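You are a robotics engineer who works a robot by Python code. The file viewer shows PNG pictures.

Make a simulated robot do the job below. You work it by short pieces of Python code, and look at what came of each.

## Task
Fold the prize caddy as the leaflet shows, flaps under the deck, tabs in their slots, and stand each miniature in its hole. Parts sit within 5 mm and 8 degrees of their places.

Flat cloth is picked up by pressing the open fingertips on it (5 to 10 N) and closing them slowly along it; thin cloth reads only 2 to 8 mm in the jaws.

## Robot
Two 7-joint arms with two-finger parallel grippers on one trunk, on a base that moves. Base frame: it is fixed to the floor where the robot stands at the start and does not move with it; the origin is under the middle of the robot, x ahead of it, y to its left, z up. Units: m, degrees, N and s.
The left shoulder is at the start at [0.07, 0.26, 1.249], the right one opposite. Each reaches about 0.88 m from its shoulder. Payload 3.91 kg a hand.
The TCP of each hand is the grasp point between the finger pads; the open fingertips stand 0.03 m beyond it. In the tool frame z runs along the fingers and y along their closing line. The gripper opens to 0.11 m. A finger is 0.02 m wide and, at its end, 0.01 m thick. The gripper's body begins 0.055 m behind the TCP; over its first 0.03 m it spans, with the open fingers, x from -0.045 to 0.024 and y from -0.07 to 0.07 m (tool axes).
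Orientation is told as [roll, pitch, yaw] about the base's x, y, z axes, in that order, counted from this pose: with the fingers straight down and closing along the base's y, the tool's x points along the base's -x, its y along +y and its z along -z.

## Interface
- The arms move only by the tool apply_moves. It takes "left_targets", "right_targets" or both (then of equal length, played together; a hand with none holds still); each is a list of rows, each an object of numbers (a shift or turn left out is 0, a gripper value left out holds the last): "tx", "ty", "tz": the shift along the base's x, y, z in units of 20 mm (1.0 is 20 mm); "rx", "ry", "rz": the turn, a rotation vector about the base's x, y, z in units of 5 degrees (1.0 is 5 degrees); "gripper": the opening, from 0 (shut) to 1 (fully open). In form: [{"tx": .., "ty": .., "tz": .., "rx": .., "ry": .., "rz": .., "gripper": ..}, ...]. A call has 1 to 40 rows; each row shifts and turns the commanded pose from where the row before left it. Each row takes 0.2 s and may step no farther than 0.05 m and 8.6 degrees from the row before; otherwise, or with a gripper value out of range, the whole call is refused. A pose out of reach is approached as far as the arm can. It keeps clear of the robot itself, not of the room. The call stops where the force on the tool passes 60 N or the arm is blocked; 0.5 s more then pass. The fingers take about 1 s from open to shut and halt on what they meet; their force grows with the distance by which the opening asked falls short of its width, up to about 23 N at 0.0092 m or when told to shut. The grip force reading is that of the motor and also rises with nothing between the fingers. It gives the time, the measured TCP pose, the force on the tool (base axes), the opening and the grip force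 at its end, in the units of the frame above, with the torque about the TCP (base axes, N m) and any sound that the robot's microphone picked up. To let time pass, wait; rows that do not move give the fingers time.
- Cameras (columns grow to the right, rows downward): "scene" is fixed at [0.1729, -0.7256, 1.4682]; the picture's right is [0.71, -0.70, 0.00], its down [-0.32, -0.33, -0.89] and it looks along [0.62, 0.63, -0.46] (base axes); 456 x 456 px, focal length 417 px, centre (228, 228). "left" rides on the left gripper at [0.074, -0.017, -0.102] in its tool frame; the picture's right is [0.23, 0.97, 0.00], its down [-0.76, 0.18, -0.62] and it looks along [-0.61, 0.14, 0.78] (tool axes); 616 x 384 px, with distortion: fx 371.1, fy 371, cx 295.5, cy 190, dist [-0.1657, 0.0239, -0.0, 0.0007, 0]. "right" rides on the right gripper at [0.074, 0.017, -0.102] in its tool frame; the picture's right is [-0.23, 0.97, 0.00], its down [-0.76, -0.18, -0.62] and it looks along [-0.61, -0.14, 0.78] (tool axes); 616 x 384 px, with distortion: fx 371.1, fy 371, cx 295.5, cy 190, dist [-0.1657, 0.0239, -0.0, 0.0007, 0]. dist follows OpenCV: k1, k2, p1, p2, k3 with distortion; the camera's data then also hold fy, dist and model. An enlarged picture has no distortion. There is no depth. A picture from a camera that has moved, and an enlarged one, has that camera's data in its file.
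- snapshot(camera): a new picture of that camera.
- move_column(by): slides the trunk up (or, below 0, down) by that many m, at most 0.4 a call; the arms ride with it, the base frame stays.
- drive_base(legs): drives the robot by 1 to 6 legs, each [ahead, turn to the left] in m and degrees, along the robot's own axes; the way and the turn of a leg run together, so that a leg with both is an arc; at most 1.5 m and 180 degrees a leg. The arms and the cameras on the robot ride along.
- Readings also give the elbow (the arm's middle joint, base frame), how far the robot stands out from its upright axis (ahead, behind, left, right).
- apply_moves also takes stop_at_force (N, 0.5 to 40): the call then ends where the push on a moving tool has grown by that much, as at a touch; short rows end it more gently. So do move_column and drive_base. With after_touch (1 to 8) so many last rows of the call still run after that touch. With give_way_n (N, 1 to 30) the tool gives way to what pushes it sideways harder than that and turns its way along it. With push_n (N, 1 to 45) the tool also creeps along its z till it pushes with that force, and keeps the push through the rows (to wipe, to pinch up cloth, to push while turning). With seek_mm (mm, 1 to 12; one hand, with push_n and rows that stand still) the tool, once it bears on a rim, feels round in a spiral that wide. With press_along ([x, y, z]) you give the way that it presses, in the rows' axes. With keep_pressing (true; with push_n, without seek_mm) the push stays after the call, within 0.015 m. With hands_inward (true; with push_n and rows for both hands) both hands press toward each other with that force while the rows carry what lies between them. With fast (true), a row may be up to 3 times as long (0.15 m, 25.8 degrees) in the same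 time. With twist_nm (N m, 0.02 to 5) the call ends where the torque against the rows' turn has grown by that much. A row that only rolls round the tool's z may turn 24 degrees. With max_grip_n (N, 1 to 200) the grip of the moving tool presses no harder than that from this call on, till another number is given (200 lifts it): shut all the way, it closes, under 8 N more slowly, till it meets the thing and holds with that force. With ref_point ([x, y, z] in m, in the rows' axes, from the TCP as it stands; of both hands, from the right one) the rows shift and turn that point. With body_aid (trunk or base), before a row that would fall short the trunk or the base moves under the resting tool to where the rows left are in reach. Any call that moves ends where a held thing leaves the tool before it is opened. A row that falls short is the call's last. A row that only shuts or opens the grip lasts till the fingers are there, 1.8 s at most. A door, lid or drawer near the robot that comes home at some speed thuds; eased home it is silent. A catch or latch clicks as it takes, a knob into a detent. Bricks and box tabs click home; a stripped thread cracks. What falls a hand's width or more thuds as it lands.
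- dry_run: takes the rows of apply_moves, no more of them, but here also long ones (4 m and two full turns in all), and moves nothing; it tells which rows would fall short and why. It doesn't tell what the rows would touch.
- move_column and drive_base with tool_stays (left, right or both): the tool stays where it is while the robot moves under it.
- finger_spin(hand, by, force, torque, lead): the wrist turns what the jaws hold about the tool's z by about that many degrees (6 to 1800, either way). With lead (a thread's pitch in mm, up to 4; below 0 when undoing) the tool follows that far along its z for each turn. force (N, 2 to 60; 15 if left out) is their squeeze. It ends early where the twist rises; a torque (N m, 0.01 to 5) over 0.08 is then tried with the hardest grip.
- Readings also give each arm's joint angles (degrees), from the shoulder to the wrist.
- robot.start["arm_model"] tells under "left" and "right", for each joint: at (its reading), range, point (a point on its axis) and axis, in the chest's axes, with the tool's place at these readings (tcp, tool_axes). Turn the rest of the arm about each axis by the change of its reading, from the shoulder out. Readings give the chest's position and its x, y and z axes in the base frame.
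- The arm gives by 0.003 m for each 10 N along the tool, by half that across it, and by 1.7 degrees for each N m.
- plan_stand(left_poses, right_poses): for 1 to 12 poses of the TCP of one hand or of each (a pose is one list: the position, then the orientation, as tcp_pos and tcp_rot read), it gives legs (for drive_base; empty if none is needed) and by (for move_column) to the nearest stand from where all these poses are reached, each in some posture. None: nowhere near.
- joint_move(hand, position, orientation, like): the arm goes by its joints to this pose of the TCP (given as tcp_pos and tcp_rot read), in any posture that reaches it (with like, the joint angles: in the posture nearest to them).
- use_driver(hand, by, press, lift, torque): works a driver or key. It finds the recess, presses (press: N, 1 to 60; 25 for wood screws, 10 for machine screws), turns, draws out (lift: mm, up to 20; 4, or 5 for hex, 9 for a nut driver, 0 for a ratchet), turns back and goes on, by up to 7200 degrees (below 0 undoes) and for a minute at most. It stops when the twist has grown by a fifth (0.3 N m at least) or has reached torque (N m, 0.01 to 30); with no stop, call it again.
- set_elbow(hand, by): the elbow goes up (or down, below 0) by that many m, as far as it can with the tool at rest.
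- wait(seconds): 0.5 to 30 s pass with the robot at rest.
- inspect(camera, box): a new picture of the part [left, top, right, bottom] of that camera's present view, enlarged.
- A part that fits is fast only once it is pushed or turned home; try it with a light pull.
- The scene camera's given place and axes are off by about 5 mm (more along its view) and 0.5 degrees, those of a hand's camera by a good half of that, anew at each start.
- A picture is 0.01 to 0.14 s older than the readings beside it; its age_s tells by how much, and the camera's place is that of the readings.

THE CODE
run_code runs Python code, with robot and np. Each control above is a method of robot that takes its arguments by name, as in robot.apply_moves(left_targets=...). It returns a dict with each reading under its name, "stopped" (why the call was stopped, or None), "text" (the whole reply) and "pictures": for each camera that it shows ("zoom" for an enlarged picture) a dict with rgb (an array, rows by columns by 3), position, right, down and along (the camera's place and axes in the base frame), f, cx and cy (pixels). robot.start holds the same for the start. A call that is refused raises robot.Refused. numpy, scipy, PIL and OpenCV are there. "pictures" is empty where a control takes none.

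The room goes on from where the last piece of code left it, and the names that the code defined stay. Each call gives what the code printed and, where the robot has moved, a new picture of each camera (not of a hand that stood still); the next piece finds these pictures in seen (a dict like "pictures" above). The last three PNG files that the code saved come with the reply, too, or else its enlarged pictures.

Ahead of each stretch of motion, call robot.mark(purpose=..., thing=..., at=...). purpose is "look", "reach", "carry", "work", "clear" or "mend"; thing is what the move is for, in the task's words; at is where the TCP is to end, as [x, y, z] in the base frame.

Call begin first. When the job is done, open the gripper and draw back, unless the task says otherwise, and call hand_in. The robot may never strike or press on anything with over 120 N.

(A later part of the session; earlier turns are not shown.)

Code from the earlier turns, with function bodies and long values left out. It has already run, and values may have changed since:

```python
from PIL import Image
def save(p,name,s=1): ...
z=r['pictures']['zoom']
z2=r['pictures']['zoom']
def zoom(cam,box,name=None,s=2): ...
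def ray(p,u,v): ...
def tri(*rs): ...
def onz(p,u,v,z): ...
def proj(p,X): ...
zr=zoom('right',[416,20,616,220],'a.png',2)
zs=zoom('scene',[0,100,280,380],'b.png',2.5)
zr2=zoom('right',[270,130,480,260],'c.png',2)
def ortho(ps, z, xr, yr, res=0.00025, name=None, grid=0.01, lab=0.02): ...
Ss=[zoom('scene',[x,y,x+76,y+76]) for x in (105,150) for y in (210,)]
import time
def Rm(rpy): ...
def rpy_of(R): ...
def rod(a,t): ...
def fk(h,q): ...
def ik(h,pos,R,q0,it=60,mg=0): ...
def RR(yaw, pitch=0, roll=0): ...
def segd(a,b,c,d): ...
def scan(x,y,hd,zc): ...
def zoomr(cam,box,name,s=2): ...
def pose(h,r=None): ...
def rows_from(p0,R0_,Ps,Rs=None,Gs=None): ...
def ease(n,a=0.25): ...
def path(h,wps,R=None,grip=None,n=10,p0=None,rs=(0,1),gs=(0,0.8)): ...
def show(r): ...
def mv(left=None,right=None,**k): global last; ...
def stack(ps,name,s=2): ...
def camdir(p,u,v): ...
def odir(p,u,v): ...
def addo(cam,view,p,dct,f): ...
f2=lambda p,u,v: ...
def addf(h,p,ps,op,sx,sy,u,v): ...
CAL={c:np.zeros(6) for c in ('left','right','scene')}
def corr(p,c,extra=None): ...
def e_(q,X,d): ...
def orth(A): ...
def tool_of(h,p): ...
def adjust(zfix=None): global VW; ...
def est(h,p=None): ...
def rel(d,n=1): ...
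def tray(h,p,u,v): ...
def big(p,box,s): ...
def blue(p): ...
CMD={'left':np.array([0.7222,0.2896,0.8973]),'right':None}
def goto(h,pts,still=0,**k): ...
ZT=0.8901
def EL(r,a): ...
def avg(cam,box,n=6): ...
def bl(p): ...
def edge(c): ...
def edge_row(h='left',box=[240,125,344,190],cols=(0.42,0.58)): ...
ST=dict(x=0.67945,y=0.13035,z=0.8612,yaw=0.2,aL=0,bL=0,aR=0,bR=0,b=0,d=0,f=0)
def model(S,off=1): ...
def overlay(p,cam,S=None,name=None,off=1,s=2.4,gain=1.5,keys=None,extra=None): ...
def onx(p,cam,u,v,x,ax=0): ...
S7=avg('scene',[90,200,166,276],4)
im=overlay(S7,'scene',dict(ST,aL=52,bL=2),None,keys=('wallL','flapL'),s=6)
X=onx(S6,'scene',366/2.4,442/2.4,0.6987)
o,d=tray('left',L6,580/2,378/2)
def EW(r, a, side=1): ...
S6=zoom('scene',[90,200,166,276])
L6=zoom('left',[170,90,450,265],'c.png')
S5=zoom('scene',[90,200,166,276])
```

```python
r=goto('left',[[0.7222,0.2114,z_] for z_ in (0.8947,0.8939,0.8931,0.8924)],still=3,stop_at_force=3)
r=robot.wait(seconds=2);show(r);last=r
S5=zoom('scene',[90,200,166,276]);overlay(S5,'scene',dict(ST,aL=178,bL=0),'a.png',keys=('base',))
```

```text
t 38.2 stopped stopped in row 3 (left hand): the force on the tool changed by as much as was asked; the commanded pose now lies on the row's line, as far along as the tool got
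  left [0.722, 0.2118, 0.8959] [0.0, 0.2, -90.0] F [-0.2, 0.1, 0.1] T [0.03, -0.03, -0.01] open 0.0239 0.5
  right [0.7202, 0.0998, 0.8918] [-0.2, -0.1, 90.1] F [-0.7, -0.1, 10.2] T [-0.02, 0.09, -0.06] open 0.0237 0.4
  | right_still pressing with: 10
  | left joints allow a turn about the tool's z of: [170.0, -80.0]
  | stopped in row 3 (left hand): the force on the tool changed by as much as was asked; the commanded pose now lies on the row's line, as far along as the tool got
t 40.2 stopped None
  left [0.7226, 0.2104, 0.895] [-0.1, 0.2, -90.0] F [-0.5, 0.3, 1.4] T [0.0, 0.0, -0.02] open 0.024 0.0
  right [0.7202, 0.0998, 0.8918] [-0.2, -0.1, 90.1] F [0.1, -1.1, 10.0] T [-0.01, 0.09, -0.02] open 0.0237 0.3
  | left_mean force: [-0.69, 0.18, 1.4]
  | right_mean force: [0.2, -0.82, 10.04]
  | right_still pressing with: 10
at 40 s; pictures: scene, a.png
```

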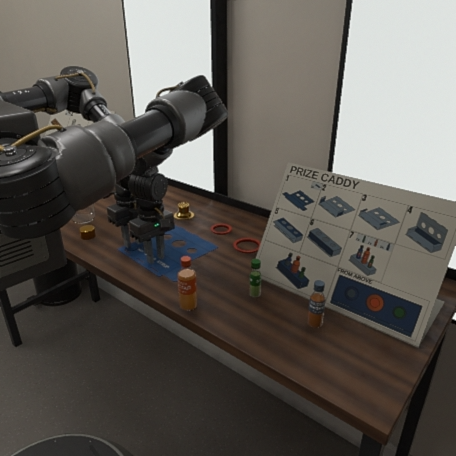

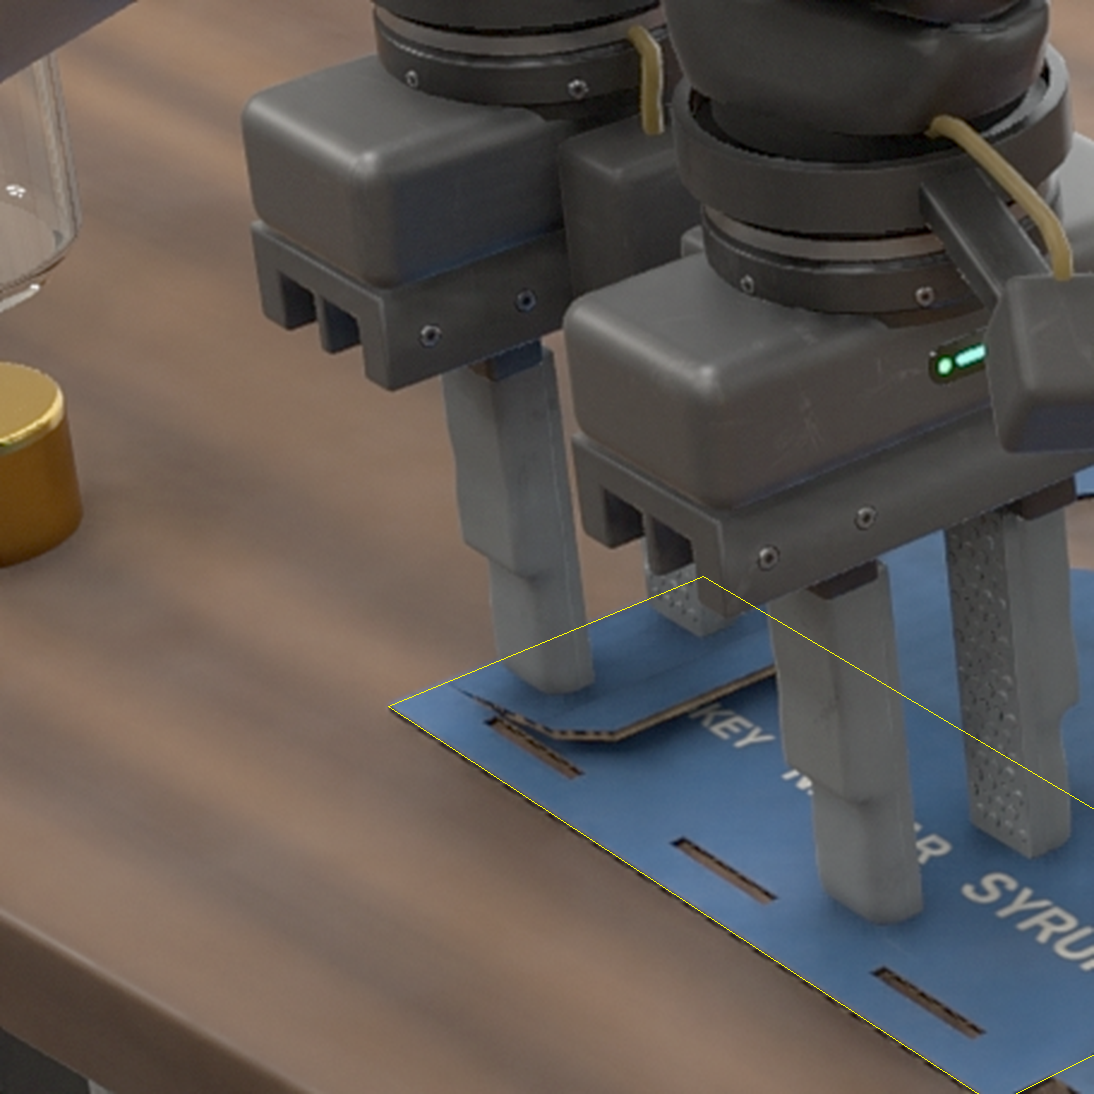

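```python
CMD['left']=np.array([0.7222,0.2114,0.8945])
robot.mark(purpose='clear',thing='left end wall',at=EW(45,68))
goto('left',[EW(*x) for x in [(29,163),(30,147),(32,128),(35,108),(39,91),(43,77),(45,68)]],still=2)
S6=zoom('scene',[90,200,166,276]);overlay(S6,'scene',dict(ST,aL=85,bL=2),'b.png',keys=('wallL','flapL','base'))
L6=zoom('left',[170,90,450,265],'c.png');est('left');print(CMD)
```

```text
t 42.0 stopped None
  left [0.7218, 0.2578, 0.934] [0.0, 0.2, -90.0] F [0.3, 0.4, 0.9] T [0.02, -0.01, -0.01] open 0.024 0.0
  right [0.7202, 0.0999, 0.8918] [-0.2, -0.1, 90.1] F [-0.5, 0.6, 10.4] T [-0.06, 0.04, 0.01] open 0.0237 0.3
  | left_mean force: [-0.03, 0.48, 0.13]
  | right_mean force: [0.08, -0.82, 10.43]
  | right_still pressing with: 10
  | left joints allow a turn about the tool's z of: [270.0, -80.0]
left read [0.7218, 0.2578, 0.934] fk [0.7227 0.2582 0.9337] cam [0.722  0.2576 0.9342] [ -0.0231   0.1677 -90.0619]
{'left': array([0.7222, 0.2578, 0.9323]), 'right': None}
at 42 s; pictures: scene, left, b.png, c.png
```

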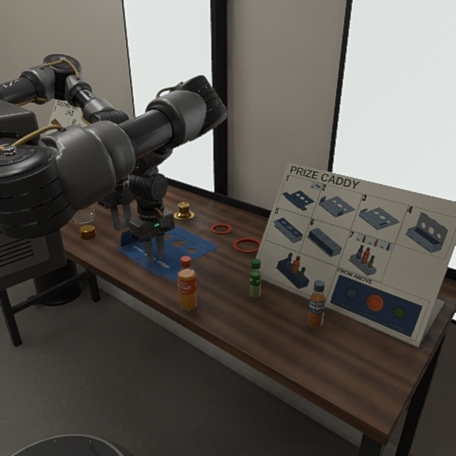

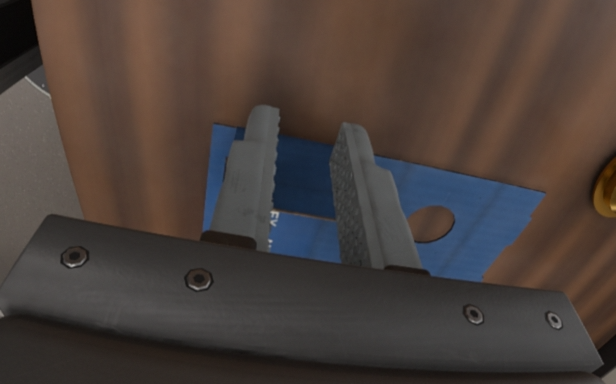

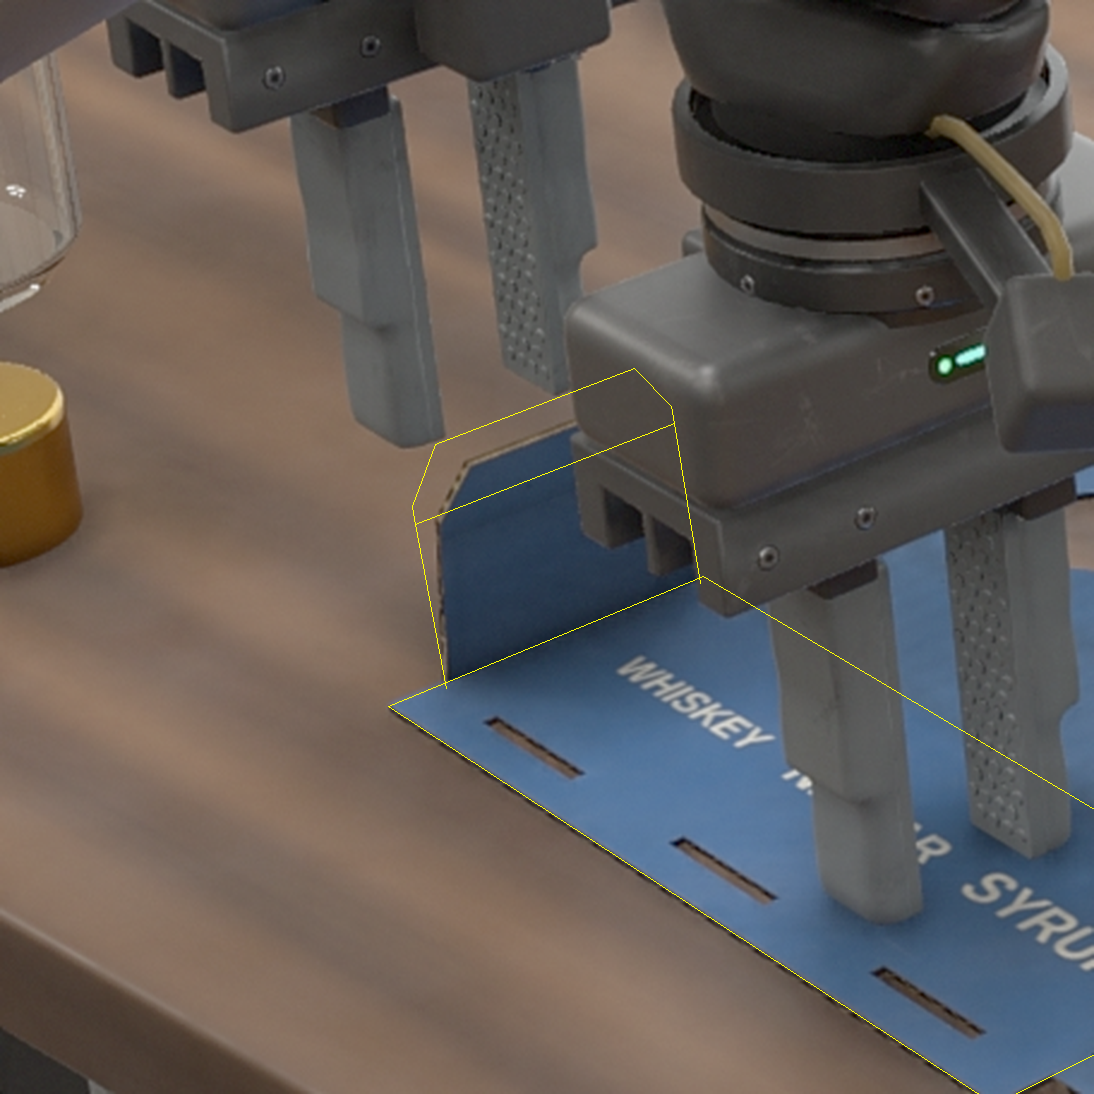

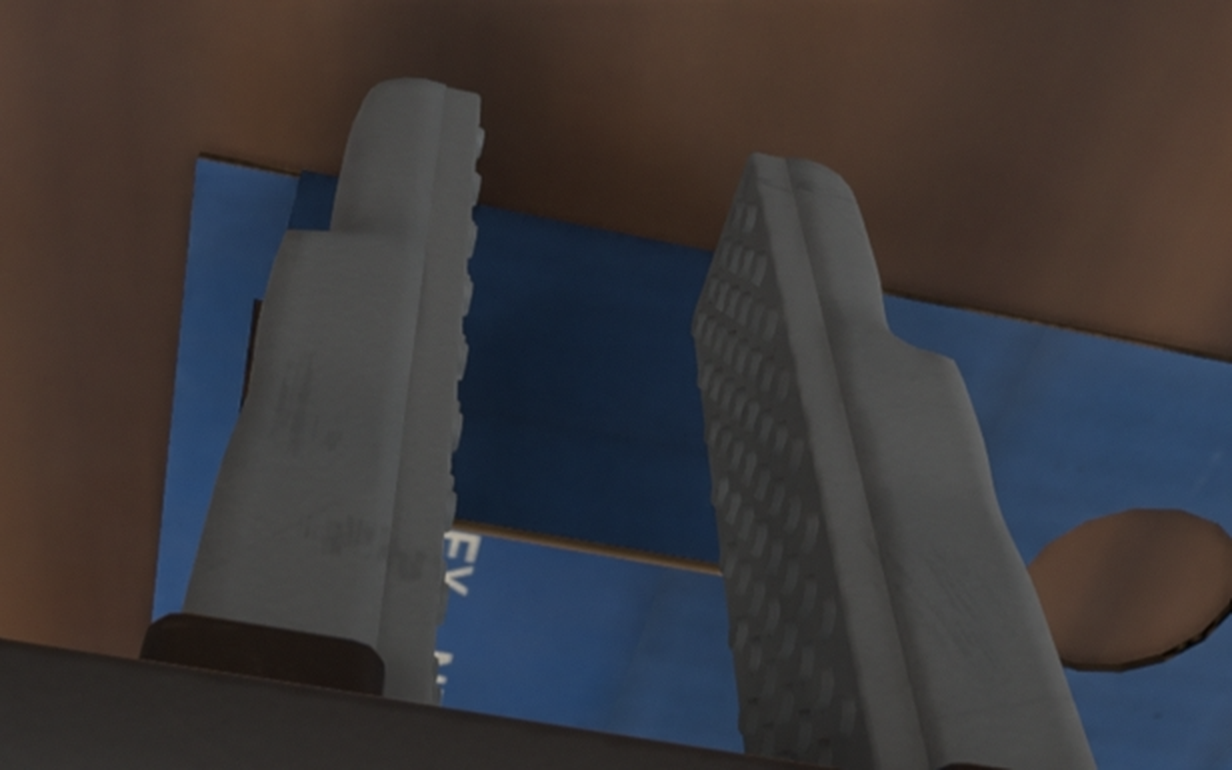

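```python
X=onx(S6,'scene',468/2.4,465/2.4,0.6987);d=X[1:]-[0.2302,0.8612];print(X,np.linalg.norm(d),np.degrees(np.arctan2(d[1],d[0])))
def wall_angle(p,h,uv_tip,uv_hinge,side=1,L=51.3):
    q=corr(p,CAL[h]);H=onz(q,*uv_hinge,0.862);o,d=ray(q,*uv_tip)
    best=[]
    for a in np.arange(30,170,0.2):
        P=np.array([H[1]+side*(L*np.cos(np.radians(a))-0.8*np.sin(np.radians(a)))/1000,0.8612+(L*np.sin(np.radians(a))+0.8*np.cos(np.radians(a)))/1000])
        v=P-o[1:];best.append((abs(v[0]*d[2]-v[1]*d[1]),a))
    return min(best)[1],H
print(wall_angle(L6,'left',(590/2,553/2),(900/2,299/2)))
time.sleep(3)
L7=zoom('left',[170,90,450,265]);
for p in (L6,L7):
    c=p['rgb'][255:290,290:300].astype(float).mean(1);print(np.round(c[:,0]).astype(int))
```

```text
[0.6987 0.2212 0.9124] 0.051929314454958096 99.9335928382775
(np.float64(99.19999999999976), array([0.771 , 0.2306, 0.862 ]))
[21 21 21 21 21 21 21 21 21 21 21 20 21 22 25 33 44 51 60 72 78 69 52 43
 40 40 41 41 41 42 42 43 43 43 42]
[22 22 22 22 23 22 23 22 22 22 22 22 22 23 27 36 46 53 63 76 82 72 55 46
 43 43 43 43 43 44 44 45 45 45 46]
at 42 s; pictures: 138_zoom.png
```

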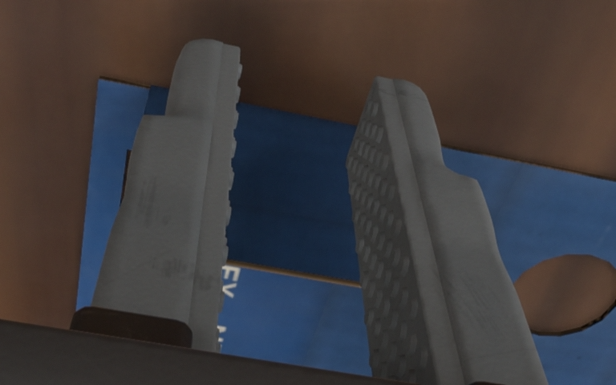

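```python
ST.update(aL=98.5,bL=2)
cS=lambda p:corr(p,CAL['scene']);cR=lambda p:corr(p,CAL['right']);cL=lambda p:corr(p,CAL['left'])
print('nectar',*tri(ray(cS(z2),614/2,485/2),ray(cR(zr),807/2,341/2)))
print('syrup',*tri(ray(cS(zs),1043/2.5,655/2.5),ray(cR(zr2),1007/2,423/2)))
print('whiskey',*tri(ray(cS(z),293/2,604/2),ray(cR(zr2),268/2,630/2)))
robot.mark(purpose='reach',thing='edge of the right end wall; floor to hold',at=[0.7227,-0.036,0.894])
rl=path('left',[[0.7222,0.248,0.953],[0.7222,0.205,0.953],[0.7215,0.178,0.93],[0.721,0.17,0.897]],RR(-90),n=9,p0=[0.7222,0.2578,0.9340])
rr=path('right',[[0.721,0.098,0.902],[0.722,0.03,0.912],[0.7227,-0.03,0.904],[0.7227,-0.036,0.894]],RR(90.2),n=9,p0=[0.7213,0.101,0.892])
mv(rl,rr)
robot.mark(purpose='work',thing='hold the caddy floor down',at=[0.721,0.17,0.892])
mv(left=[{}]*4,push_n=12,keep_pressing=True)
est('left');est('right')
R4=zoom('right',[190,100,390,225],'a.png')
S6=zoom('scene',[105,195,225,315]);overlay(S6,'scene',ST,'b.png')
```

```text
nectar [ 0.6542 -0.1156  0.9904] [0.0006, 0.0006]
syrup [ 0.7948 -0.1949  0.9572] [0.0012, 0.0012]
whiskey [ 0.8105 -0.3556  0.9672] [0.0009, 0.0009]
t 44.3 stopped None
  left [0.7214, 0.1723, 0.8973] [-0.1, 0.2, -90.0] F [-0.2, 0.1, 0.5] T [-0.04, 0.0, 0.03] open 0.024 0.0
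  right [0.7235, -0.0368, 0.891] [0.1, -0.4, 90.0] F [0.4, 0.4, -0.1] T [0.0, -0.02, -0.02] open 0.0237 0.1
  | left joints allow a turn about the tool's z of: [280.0, -70.0]
  | right joints allow a turn about the tool's z of: [80.0, -270.0]
t 45.2 stopped None
  left [0.7221, 0.1709, 0.8923] [0.0, 0.2, -90.1] F [-0.6, 1.3, 14.3] T [0.0, 0.01, -0.04] open 0.024 0.0
  right [0.7225, -0.0355, 0.8912] [0.0, -0.4, 90.0] F [0.5, 0.3, -0.6] T [0.01, -0.03, 0.04] open 0.0237 0.1
  | left_mean force: [0.21, 0.68, 5.77]
  | left_still pressing with: 12
  | right_mean force: [0.1, -0.16, -0.02]
  | left joints allow a turn about the tool's z of: [280.0, -70.0]
left read [0.7221, 0.1709, 0.8923] fk [0.7203 0.1712 0.8925] cam [0.7214 0.1719 0.892 ] [  0.0352   0.3107 -90.1034]
right read [0.7225, -0.0355, 0.8912] fk [ 0.7218 -0.0358  0.8916] cam [ 0.7221 -0.0368  0.8911] [ 0.0401 -0.3157 90.0842]
at 45 s; pictures: scene, right, left, a.png, b.png
```

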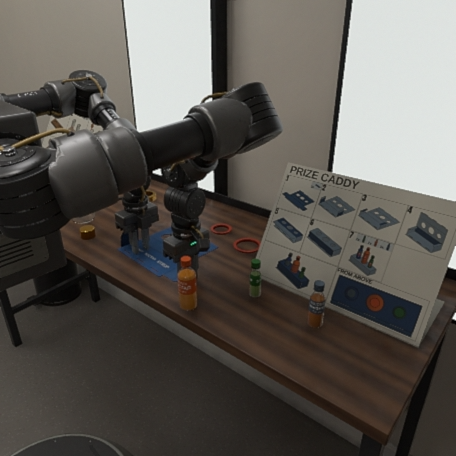

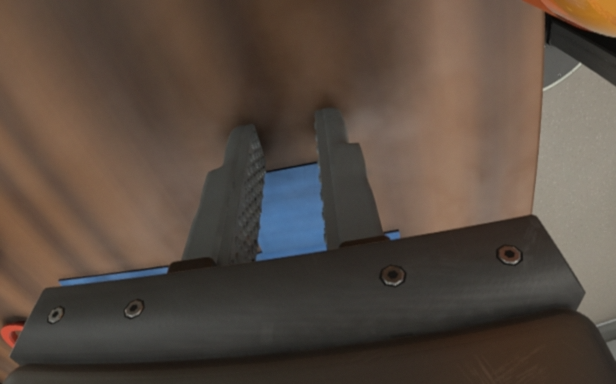

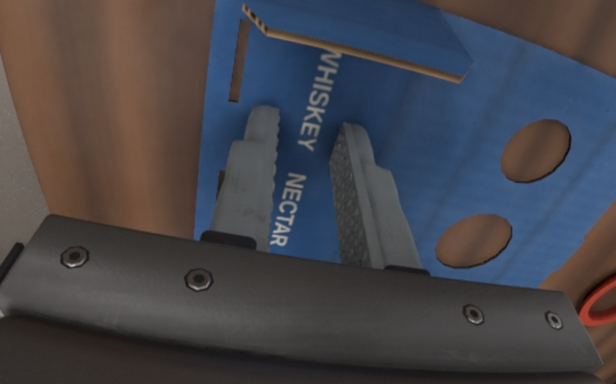

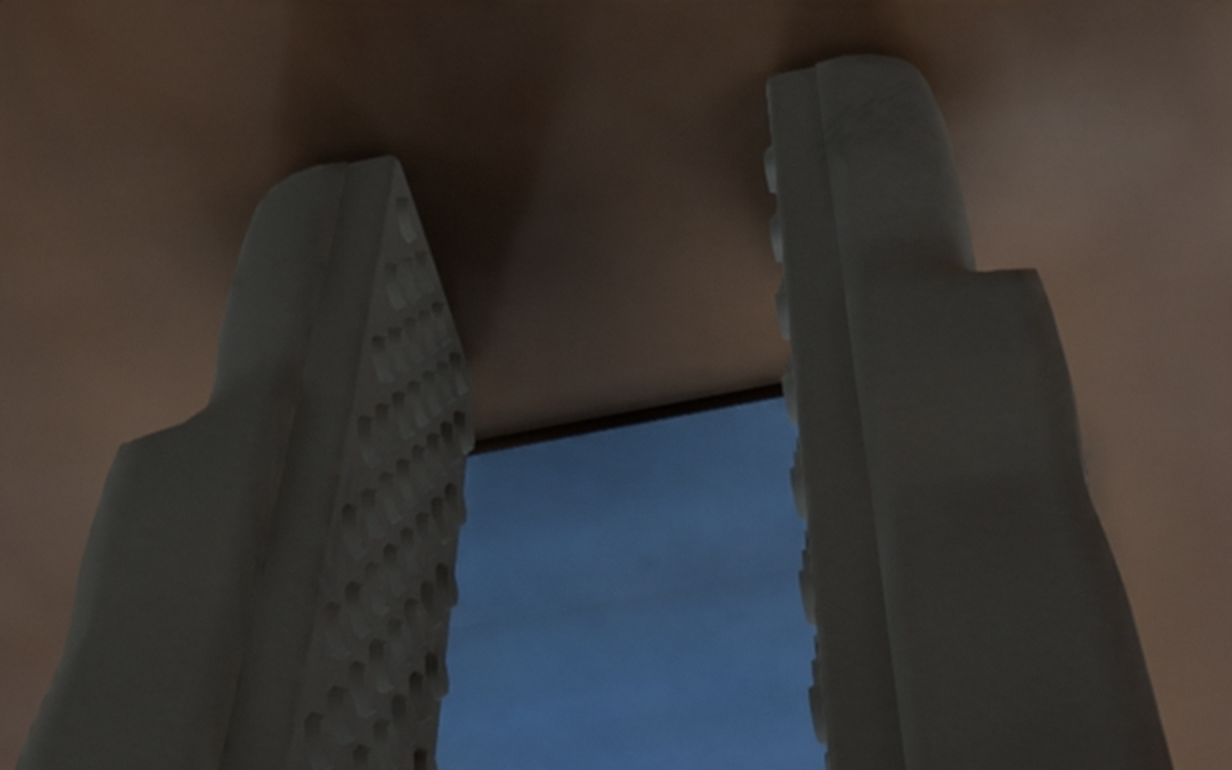

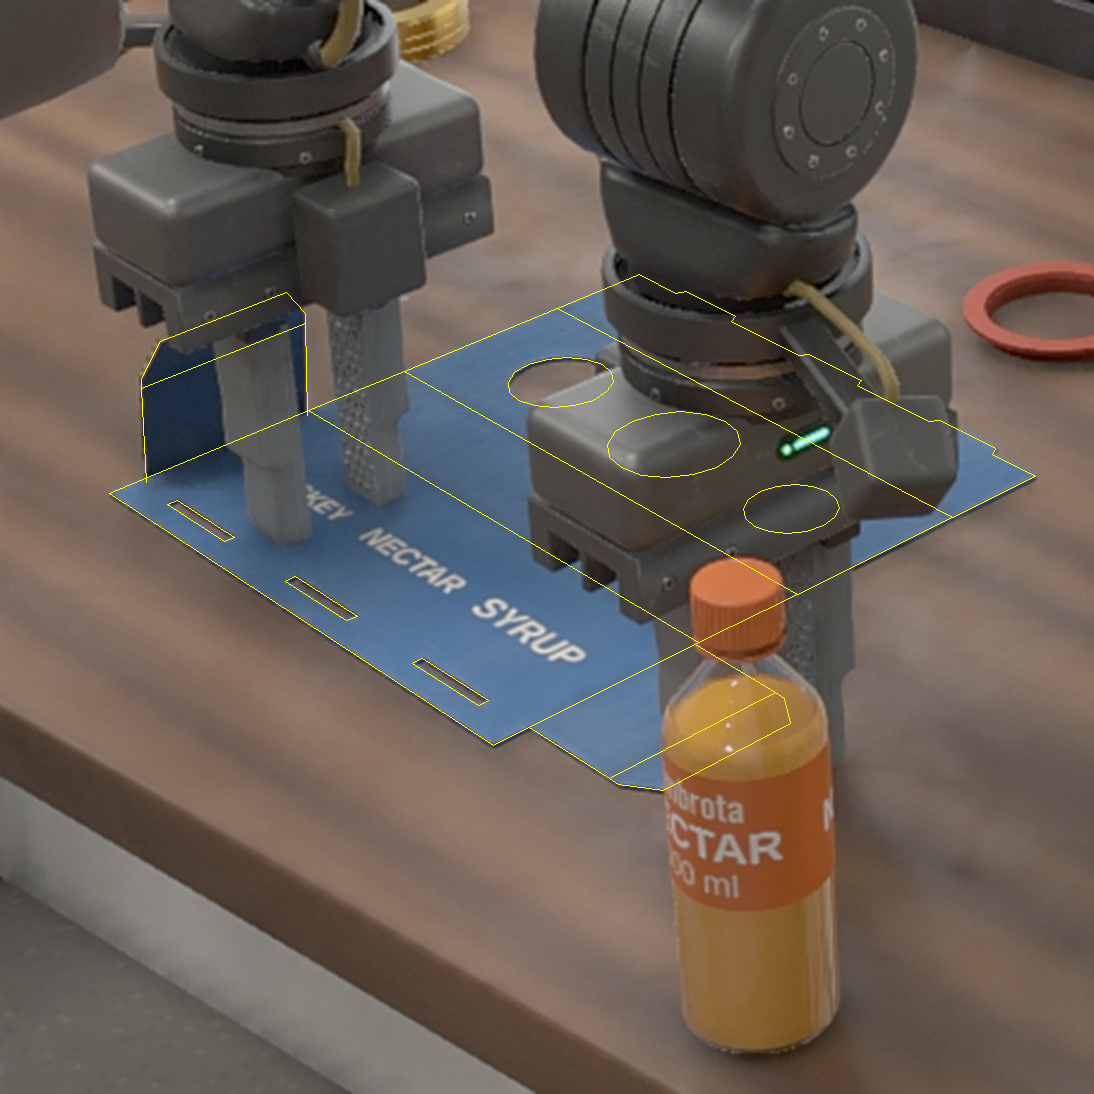

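```python
LW0=zoom('left',[230,0,480,156])
o,d=tray('right',R4,630/2,426/2);X=o+d*(0.0293-o[2])/d[2];print('edge in tool',1000*X)
CMD['right']=np.array([0.7222,-0.036,0.8913])
YC_R=-0.036+(-0.01-X[0]);print(YC_R)
YH_R=YC_R+0.01+0.0513
def ER(r,a): return [0.7222,YC_R+0.051-r/1000*np.cos(np.radians(a)),ZT+r/1000*np.sin(np.radians(a))]
robot.mark(purpose='reach',thing='edge of the right end wall',at=[0.722,float(YC_R),0.890])
goto('right',[[0.7222,-0.0345,0.8897],[0.7222,YC_R-0.001,0.8895],[0.7222,YC_R+0.0012,0.8895]],still=3)
e1=edge_row('right',[240,130,344,195]);stack([e1],'a.png')
```

```text
edge in tool [-14.9734  -2.3695  29.3   ]
-0.031026616452397987
t 46.7 stopped None
  left [0.7221, 0.1708, 0.8923] [0.1, 0.2, -90.1] F [-0.8, 2.6, 13.7] T [0.05, 0.05, -0.01] open 0.024 0.1
  right [0.7221, -0.0312, 0.8904] [0.0, -0.2, 90.1] F [-1.0, -2.5, 2.3] T [-0.07, -0.02, 0.0] open 0.0238 0.1
  | left_mean force: [0.04, 2.22, 12.19]
  | left_still pressing with: 12
  | right_mean force: [-0.82, -2.69, 2.83]
  | right joints allow a turn about the tool's z of: [80.0, -270.0]
   edge row 169 -> height over tip if at face 1.06 mm  x if 2.7 high -8.93
at 47 s; pictures: scene, right, a.png
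```

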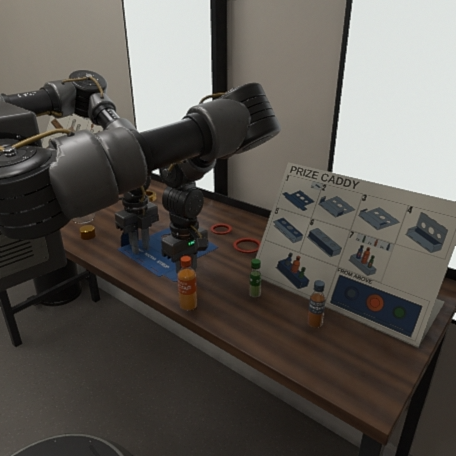

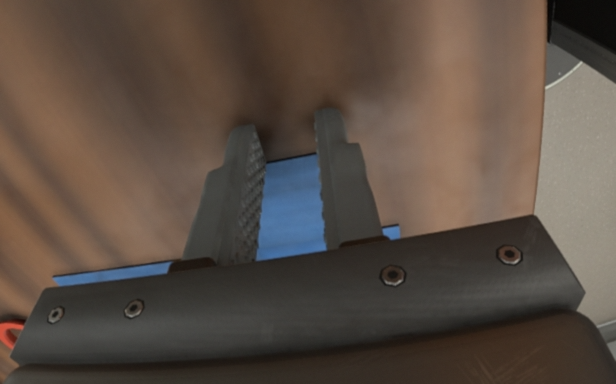

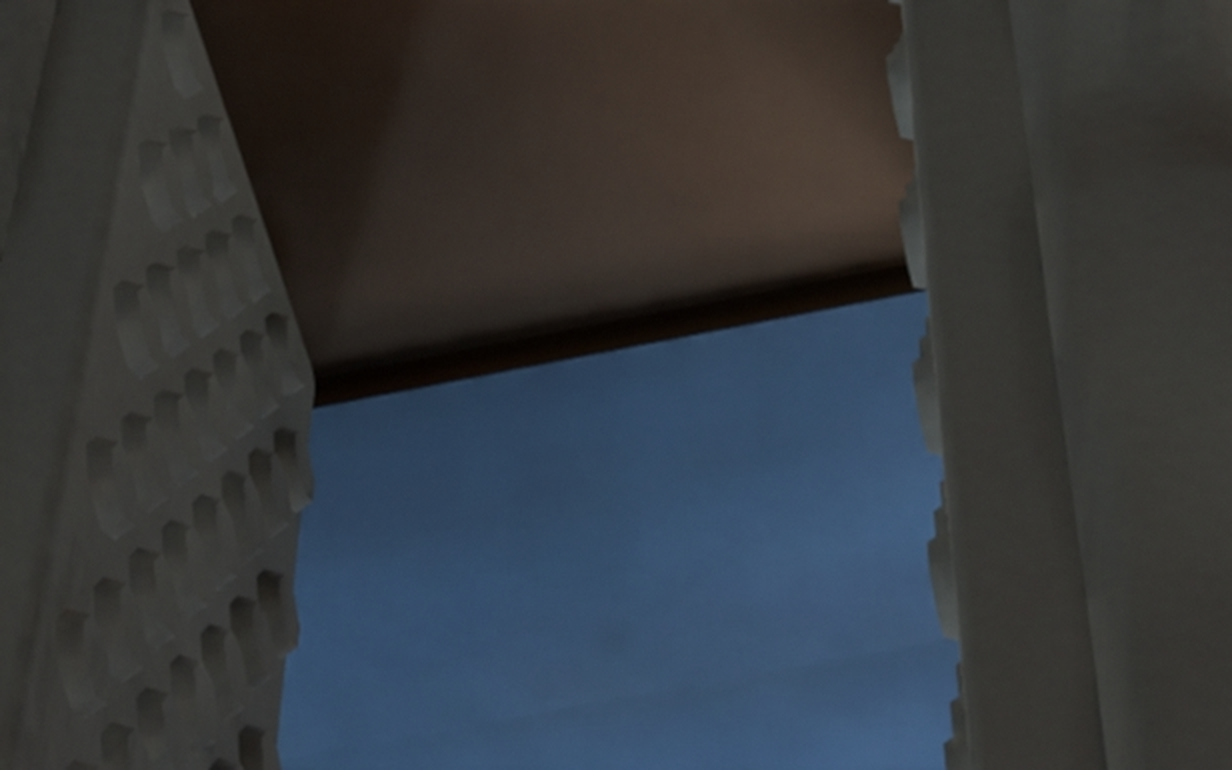

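```python
robot.mark(purpose='work',thing='fold the right end wall up',at=[0.722,0.048,0.902])
goto('right',[ER(49.2,1),ER(49.0,6),ER(48.9,13),ER(48.8,22),ER(48.6,32)])
e1=edge_row('right',[240,130,344,195]);stack([e1],'a.png')
S6=zoom('scene',[145,215,221,291]);overlay(S6,'scene',ST,'b.png',keys=('base',))
```

```text
t 48.1 stopped None
  left [0.7221, 0.1708, 0.8923] [0.0, 0.2, -90.1] F [0.0, 1.5, 14.3] T [0.0, 0.05, 0.04] open 0.024 0.1
  right [0.721, -0.021, 0.9152] [0.0, -0.3, 90.1] F [0.2, -0.2, 0.2] T [0.01, 0.0, 0.0] open 0.0236 0.0
  | left_still pressing with: 12
  | right joints allow a turn about the tool's z of: [70.0, -270.0]
   edge row 0 -> height over tip if at face -23.74 mm  x if 2.7 high 4.55
at 48 s; pictures: scene, right, a.png, b.png
```

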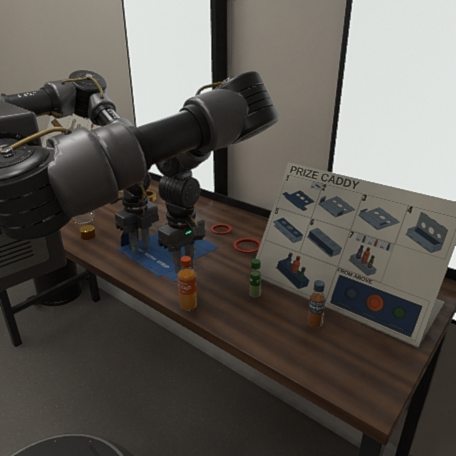

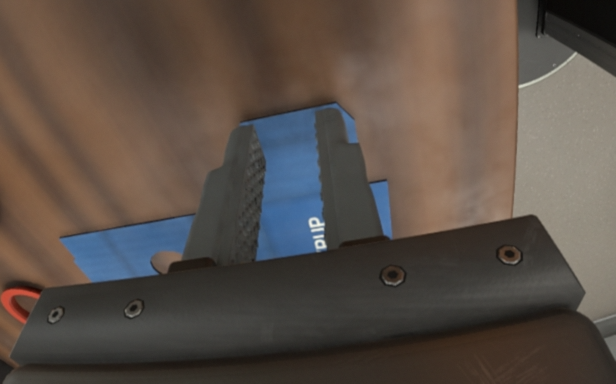

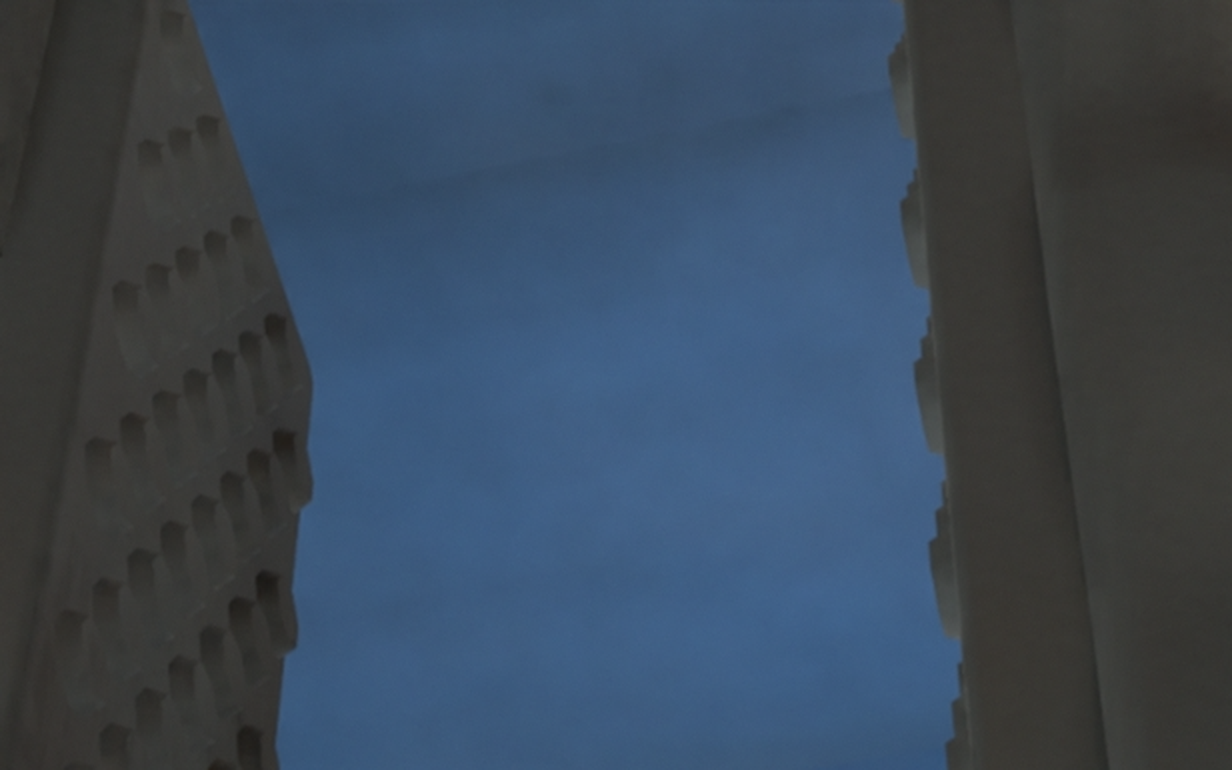

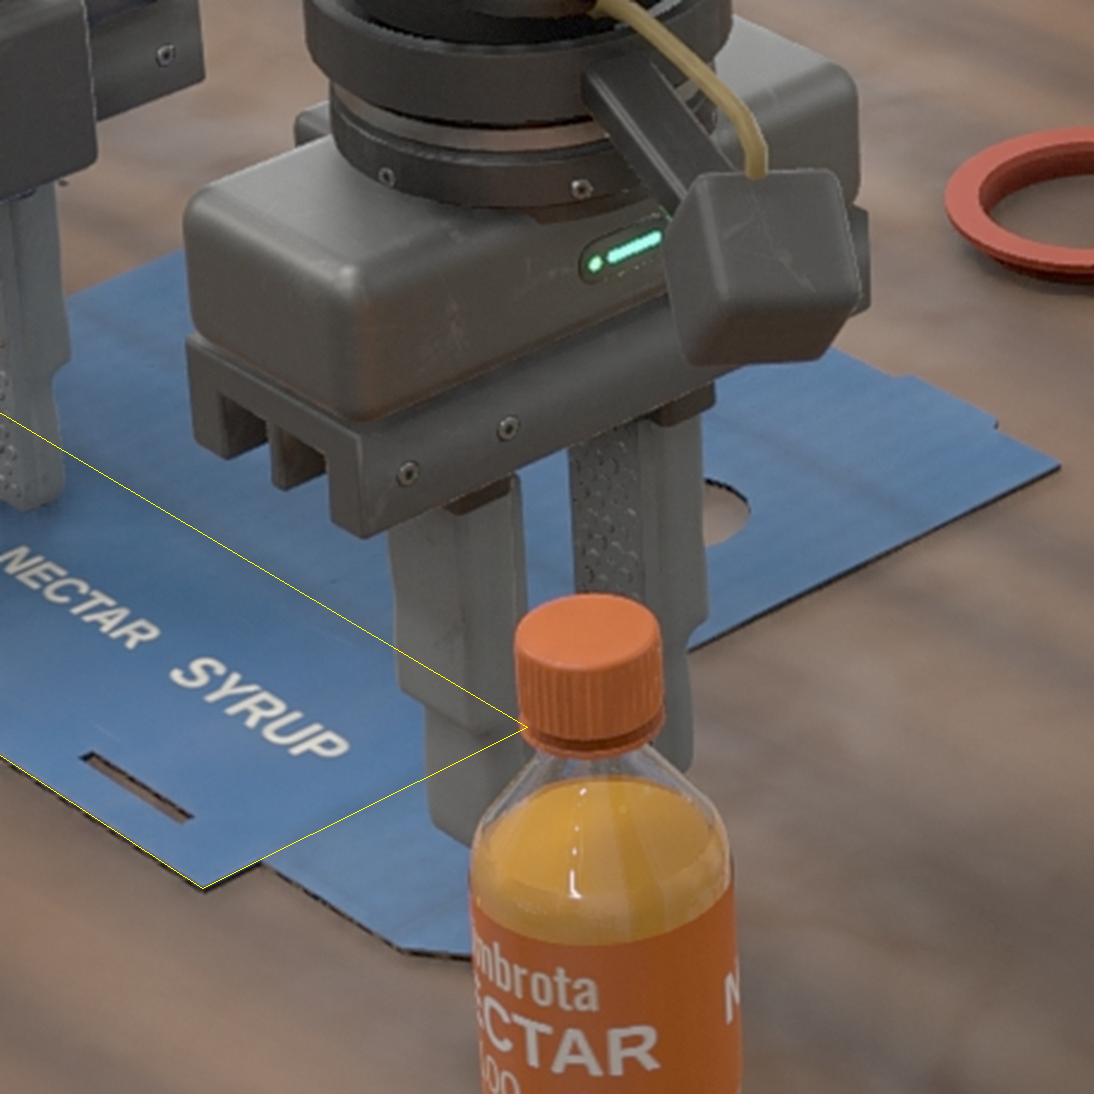

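```python
S7=avg('scene',[150,210,226,286],4);b2=Ss[1]
im=np.vstack([big(b2,(40,350,200,450),8),big(S7,(40,350,200,450),8)]);Image.fromarray(np.clip(im*1.6,0,255).astype(np.uint8)).save('a.png')
q=cS(S7)
for X in ([0.6925,0.02,0.862],[0.6925,0.005,0.862],[0.6925,-0.005,0.862],[0.696,-0.015,0.862],[0.698,-0.018,0.862],[0.6797,0.04,0.862],[0.686,0.0307,0.862]):
    u,v=np.round(proj(q,X)[0]).astype(int);o=[edge(bl(p)[v-9:v+6,u-1:u+2].mean(1)) for p in (b2,S7)];print(X,u,v,round(o[1]-o[0],2))
print(proj(q,[[0.696,-0.015,0.862],[0.696,-0.015,0.863]]))
```

```text
[0.6925, 0.02, 0.862] 93 398 -0.01
[0.6925, 0.005, 0.862] 115 412 -0.36
[0.6925, -0.005, 0.862] 130 422 -0.45
[0.696, -0.015, 0.862] 151 428 -1.13
[0.698, -0.018, 0.862] 159 429 -1.07
[0.6797, 0.04, 0.862] 41 392 -0.02
[0.686, 0.0307, 0.862] 66 394 0.44
[[151.1524 428.0821]
 [151.0084 426.1089]]
at 48 s; pictures: a.png
```

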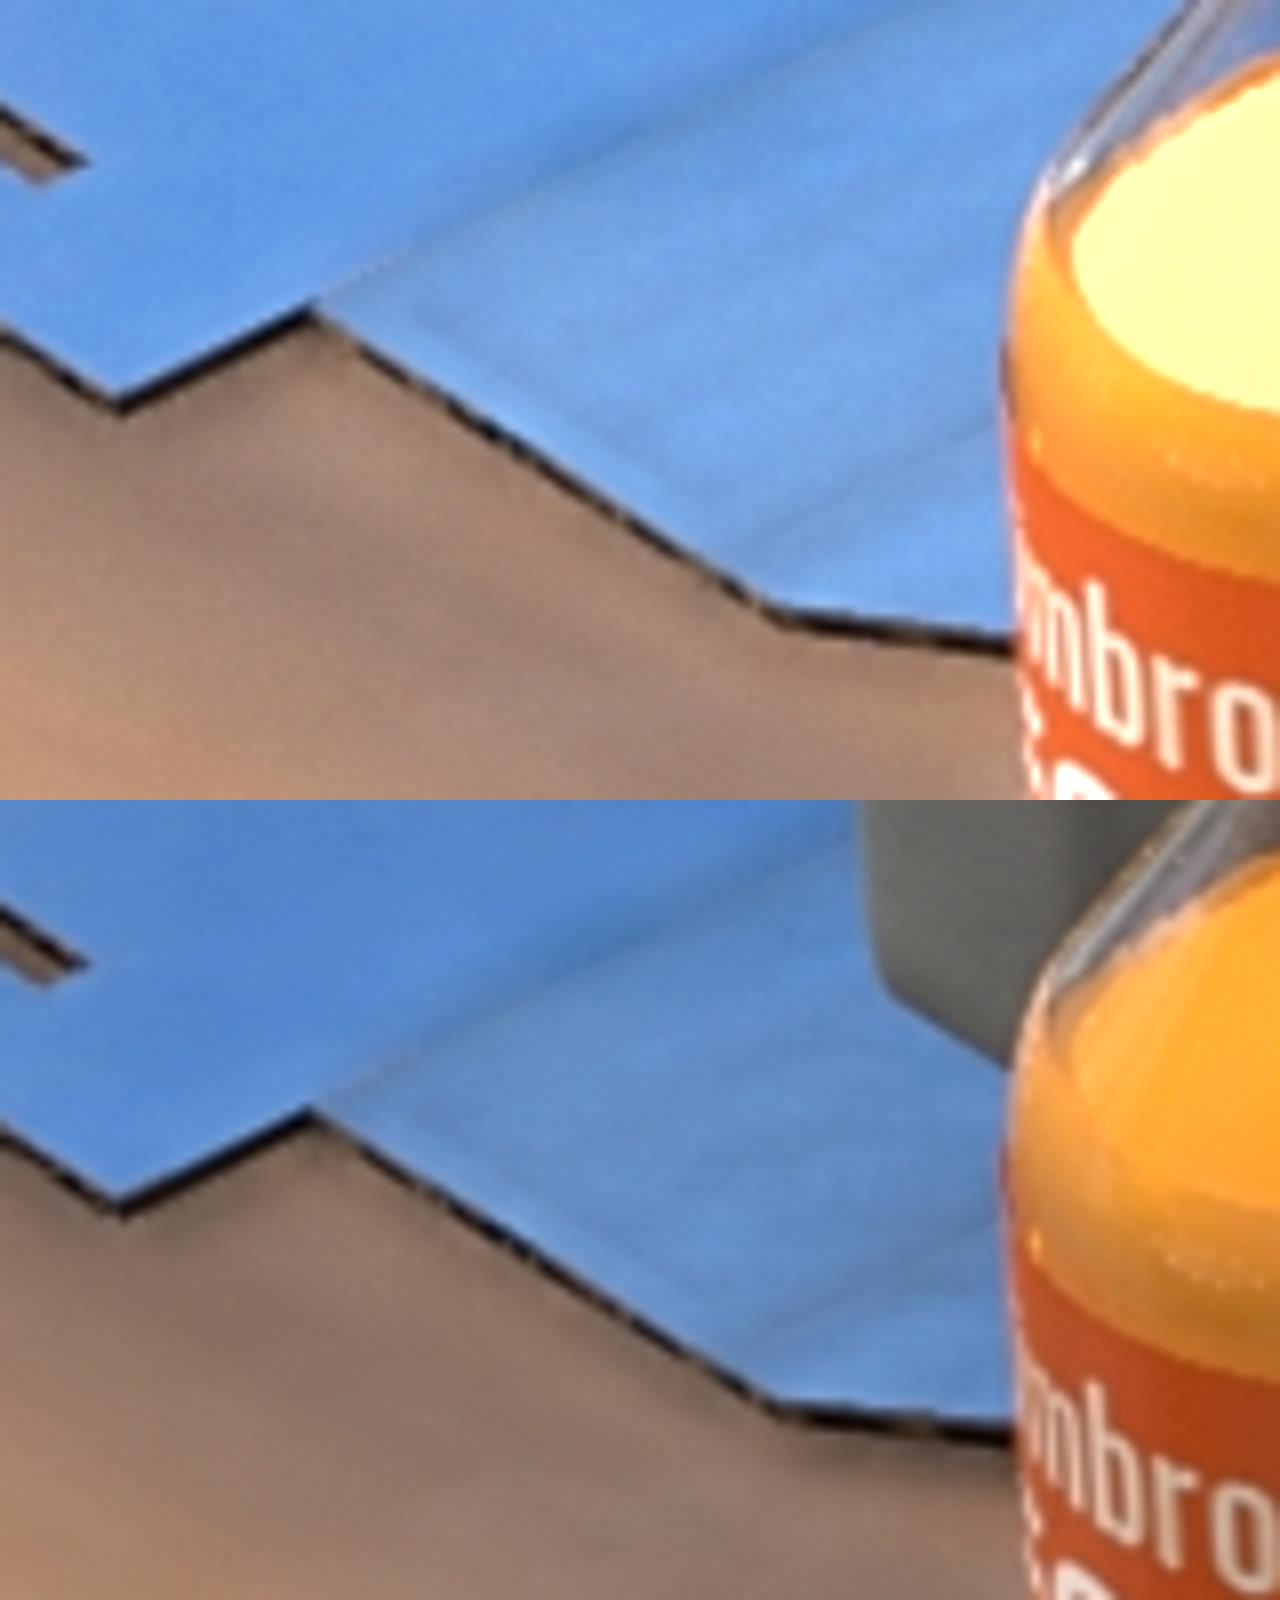

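```python
robot.mark(purpose='mend',thing='edge of the right end wall, which slipped off',at=[0.722,float(YC_R),0.890])
goto('right',[[0.7222,-0.029,0.907],[0.7222,-0.0345,0.895],[0.7222,-0.0345,0.8896],[0.7222,YC_R-0.0005,0.8896],[0.7222,YC_R+0.0015,0.8897]],still=2)
e1=edge_row('right',[240,130,344,195])
robot.mark(purpose='work',thing='fold the right end wall up',at=[0.722,0.048,0.902])
goto('right',[[0.7222,YC_R+0.0016,0.8910],[0.7222,YC_R+0.0017,0.8925]],still=2)
e2=edge_row('right',[240,130,344,195]);stack([e1,e2],'a.png')
S7=zoom('scene',[150,210,226,286]);Image.fromarray(np.clip(big(S7,(40,350,200,450),8)*1.6,0,255).astype(np.uint8)).save('b.png')
```

```text
t 49.6 stopped None
  left [0.7221, 0.1708, 0.8923] [0.0, 0.2, -90.1] F [-1.3, 2.7, 13.6] T [0.0, 0.01, 0.03] open 0.024 0.0
  right [0.7209, -0.0313, 0.8895] [0.0, -0.1, 90.1] F [1.7, -3.9, 5.8] T [-0.13, 0.02, 0.01] open 0.0233 0.1
  | left_mean force: [0.16, 2.35, 13.08]
  | left_still pressing with: 12
  | right_mean force: [1.04, -3.4, 5.12]
  | right joints allow a turn about the tool's z of: [80.0, -270.0]
   edge row 174 -> height over tip if at face 1.71 mm  x if 2.7 high -9.35
t 50.5 stopped None
  left [0.7221, 0.1708, 0.8923] [0.0, 0.2, -90.1] F [-1.2, 1.9, 13.6] T [0.07, 0.05, -0.01] open 0.024 0.1
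  right [0.723, -0.0312, 0.8911] [0.0, -0.1, 90.1] F [1.5, -2.7, -1.2] T [-0.04, -0.03, 0.0] open 0.0236 0.2
  | left_mean force: [-0.33, 1.84, 10.74]
  | left_still pressing with: 12
  | right_mean force: [1.24, -2.77, -0.08]
  | right joints allow a turn about the tool's z of: [80.0, -270.0]
   edge row 174 -> height over tip if at face 1.71 mm  x if 2.7 high -9.35
at 51 s; pictures: scene, right, a.png, b.png
```

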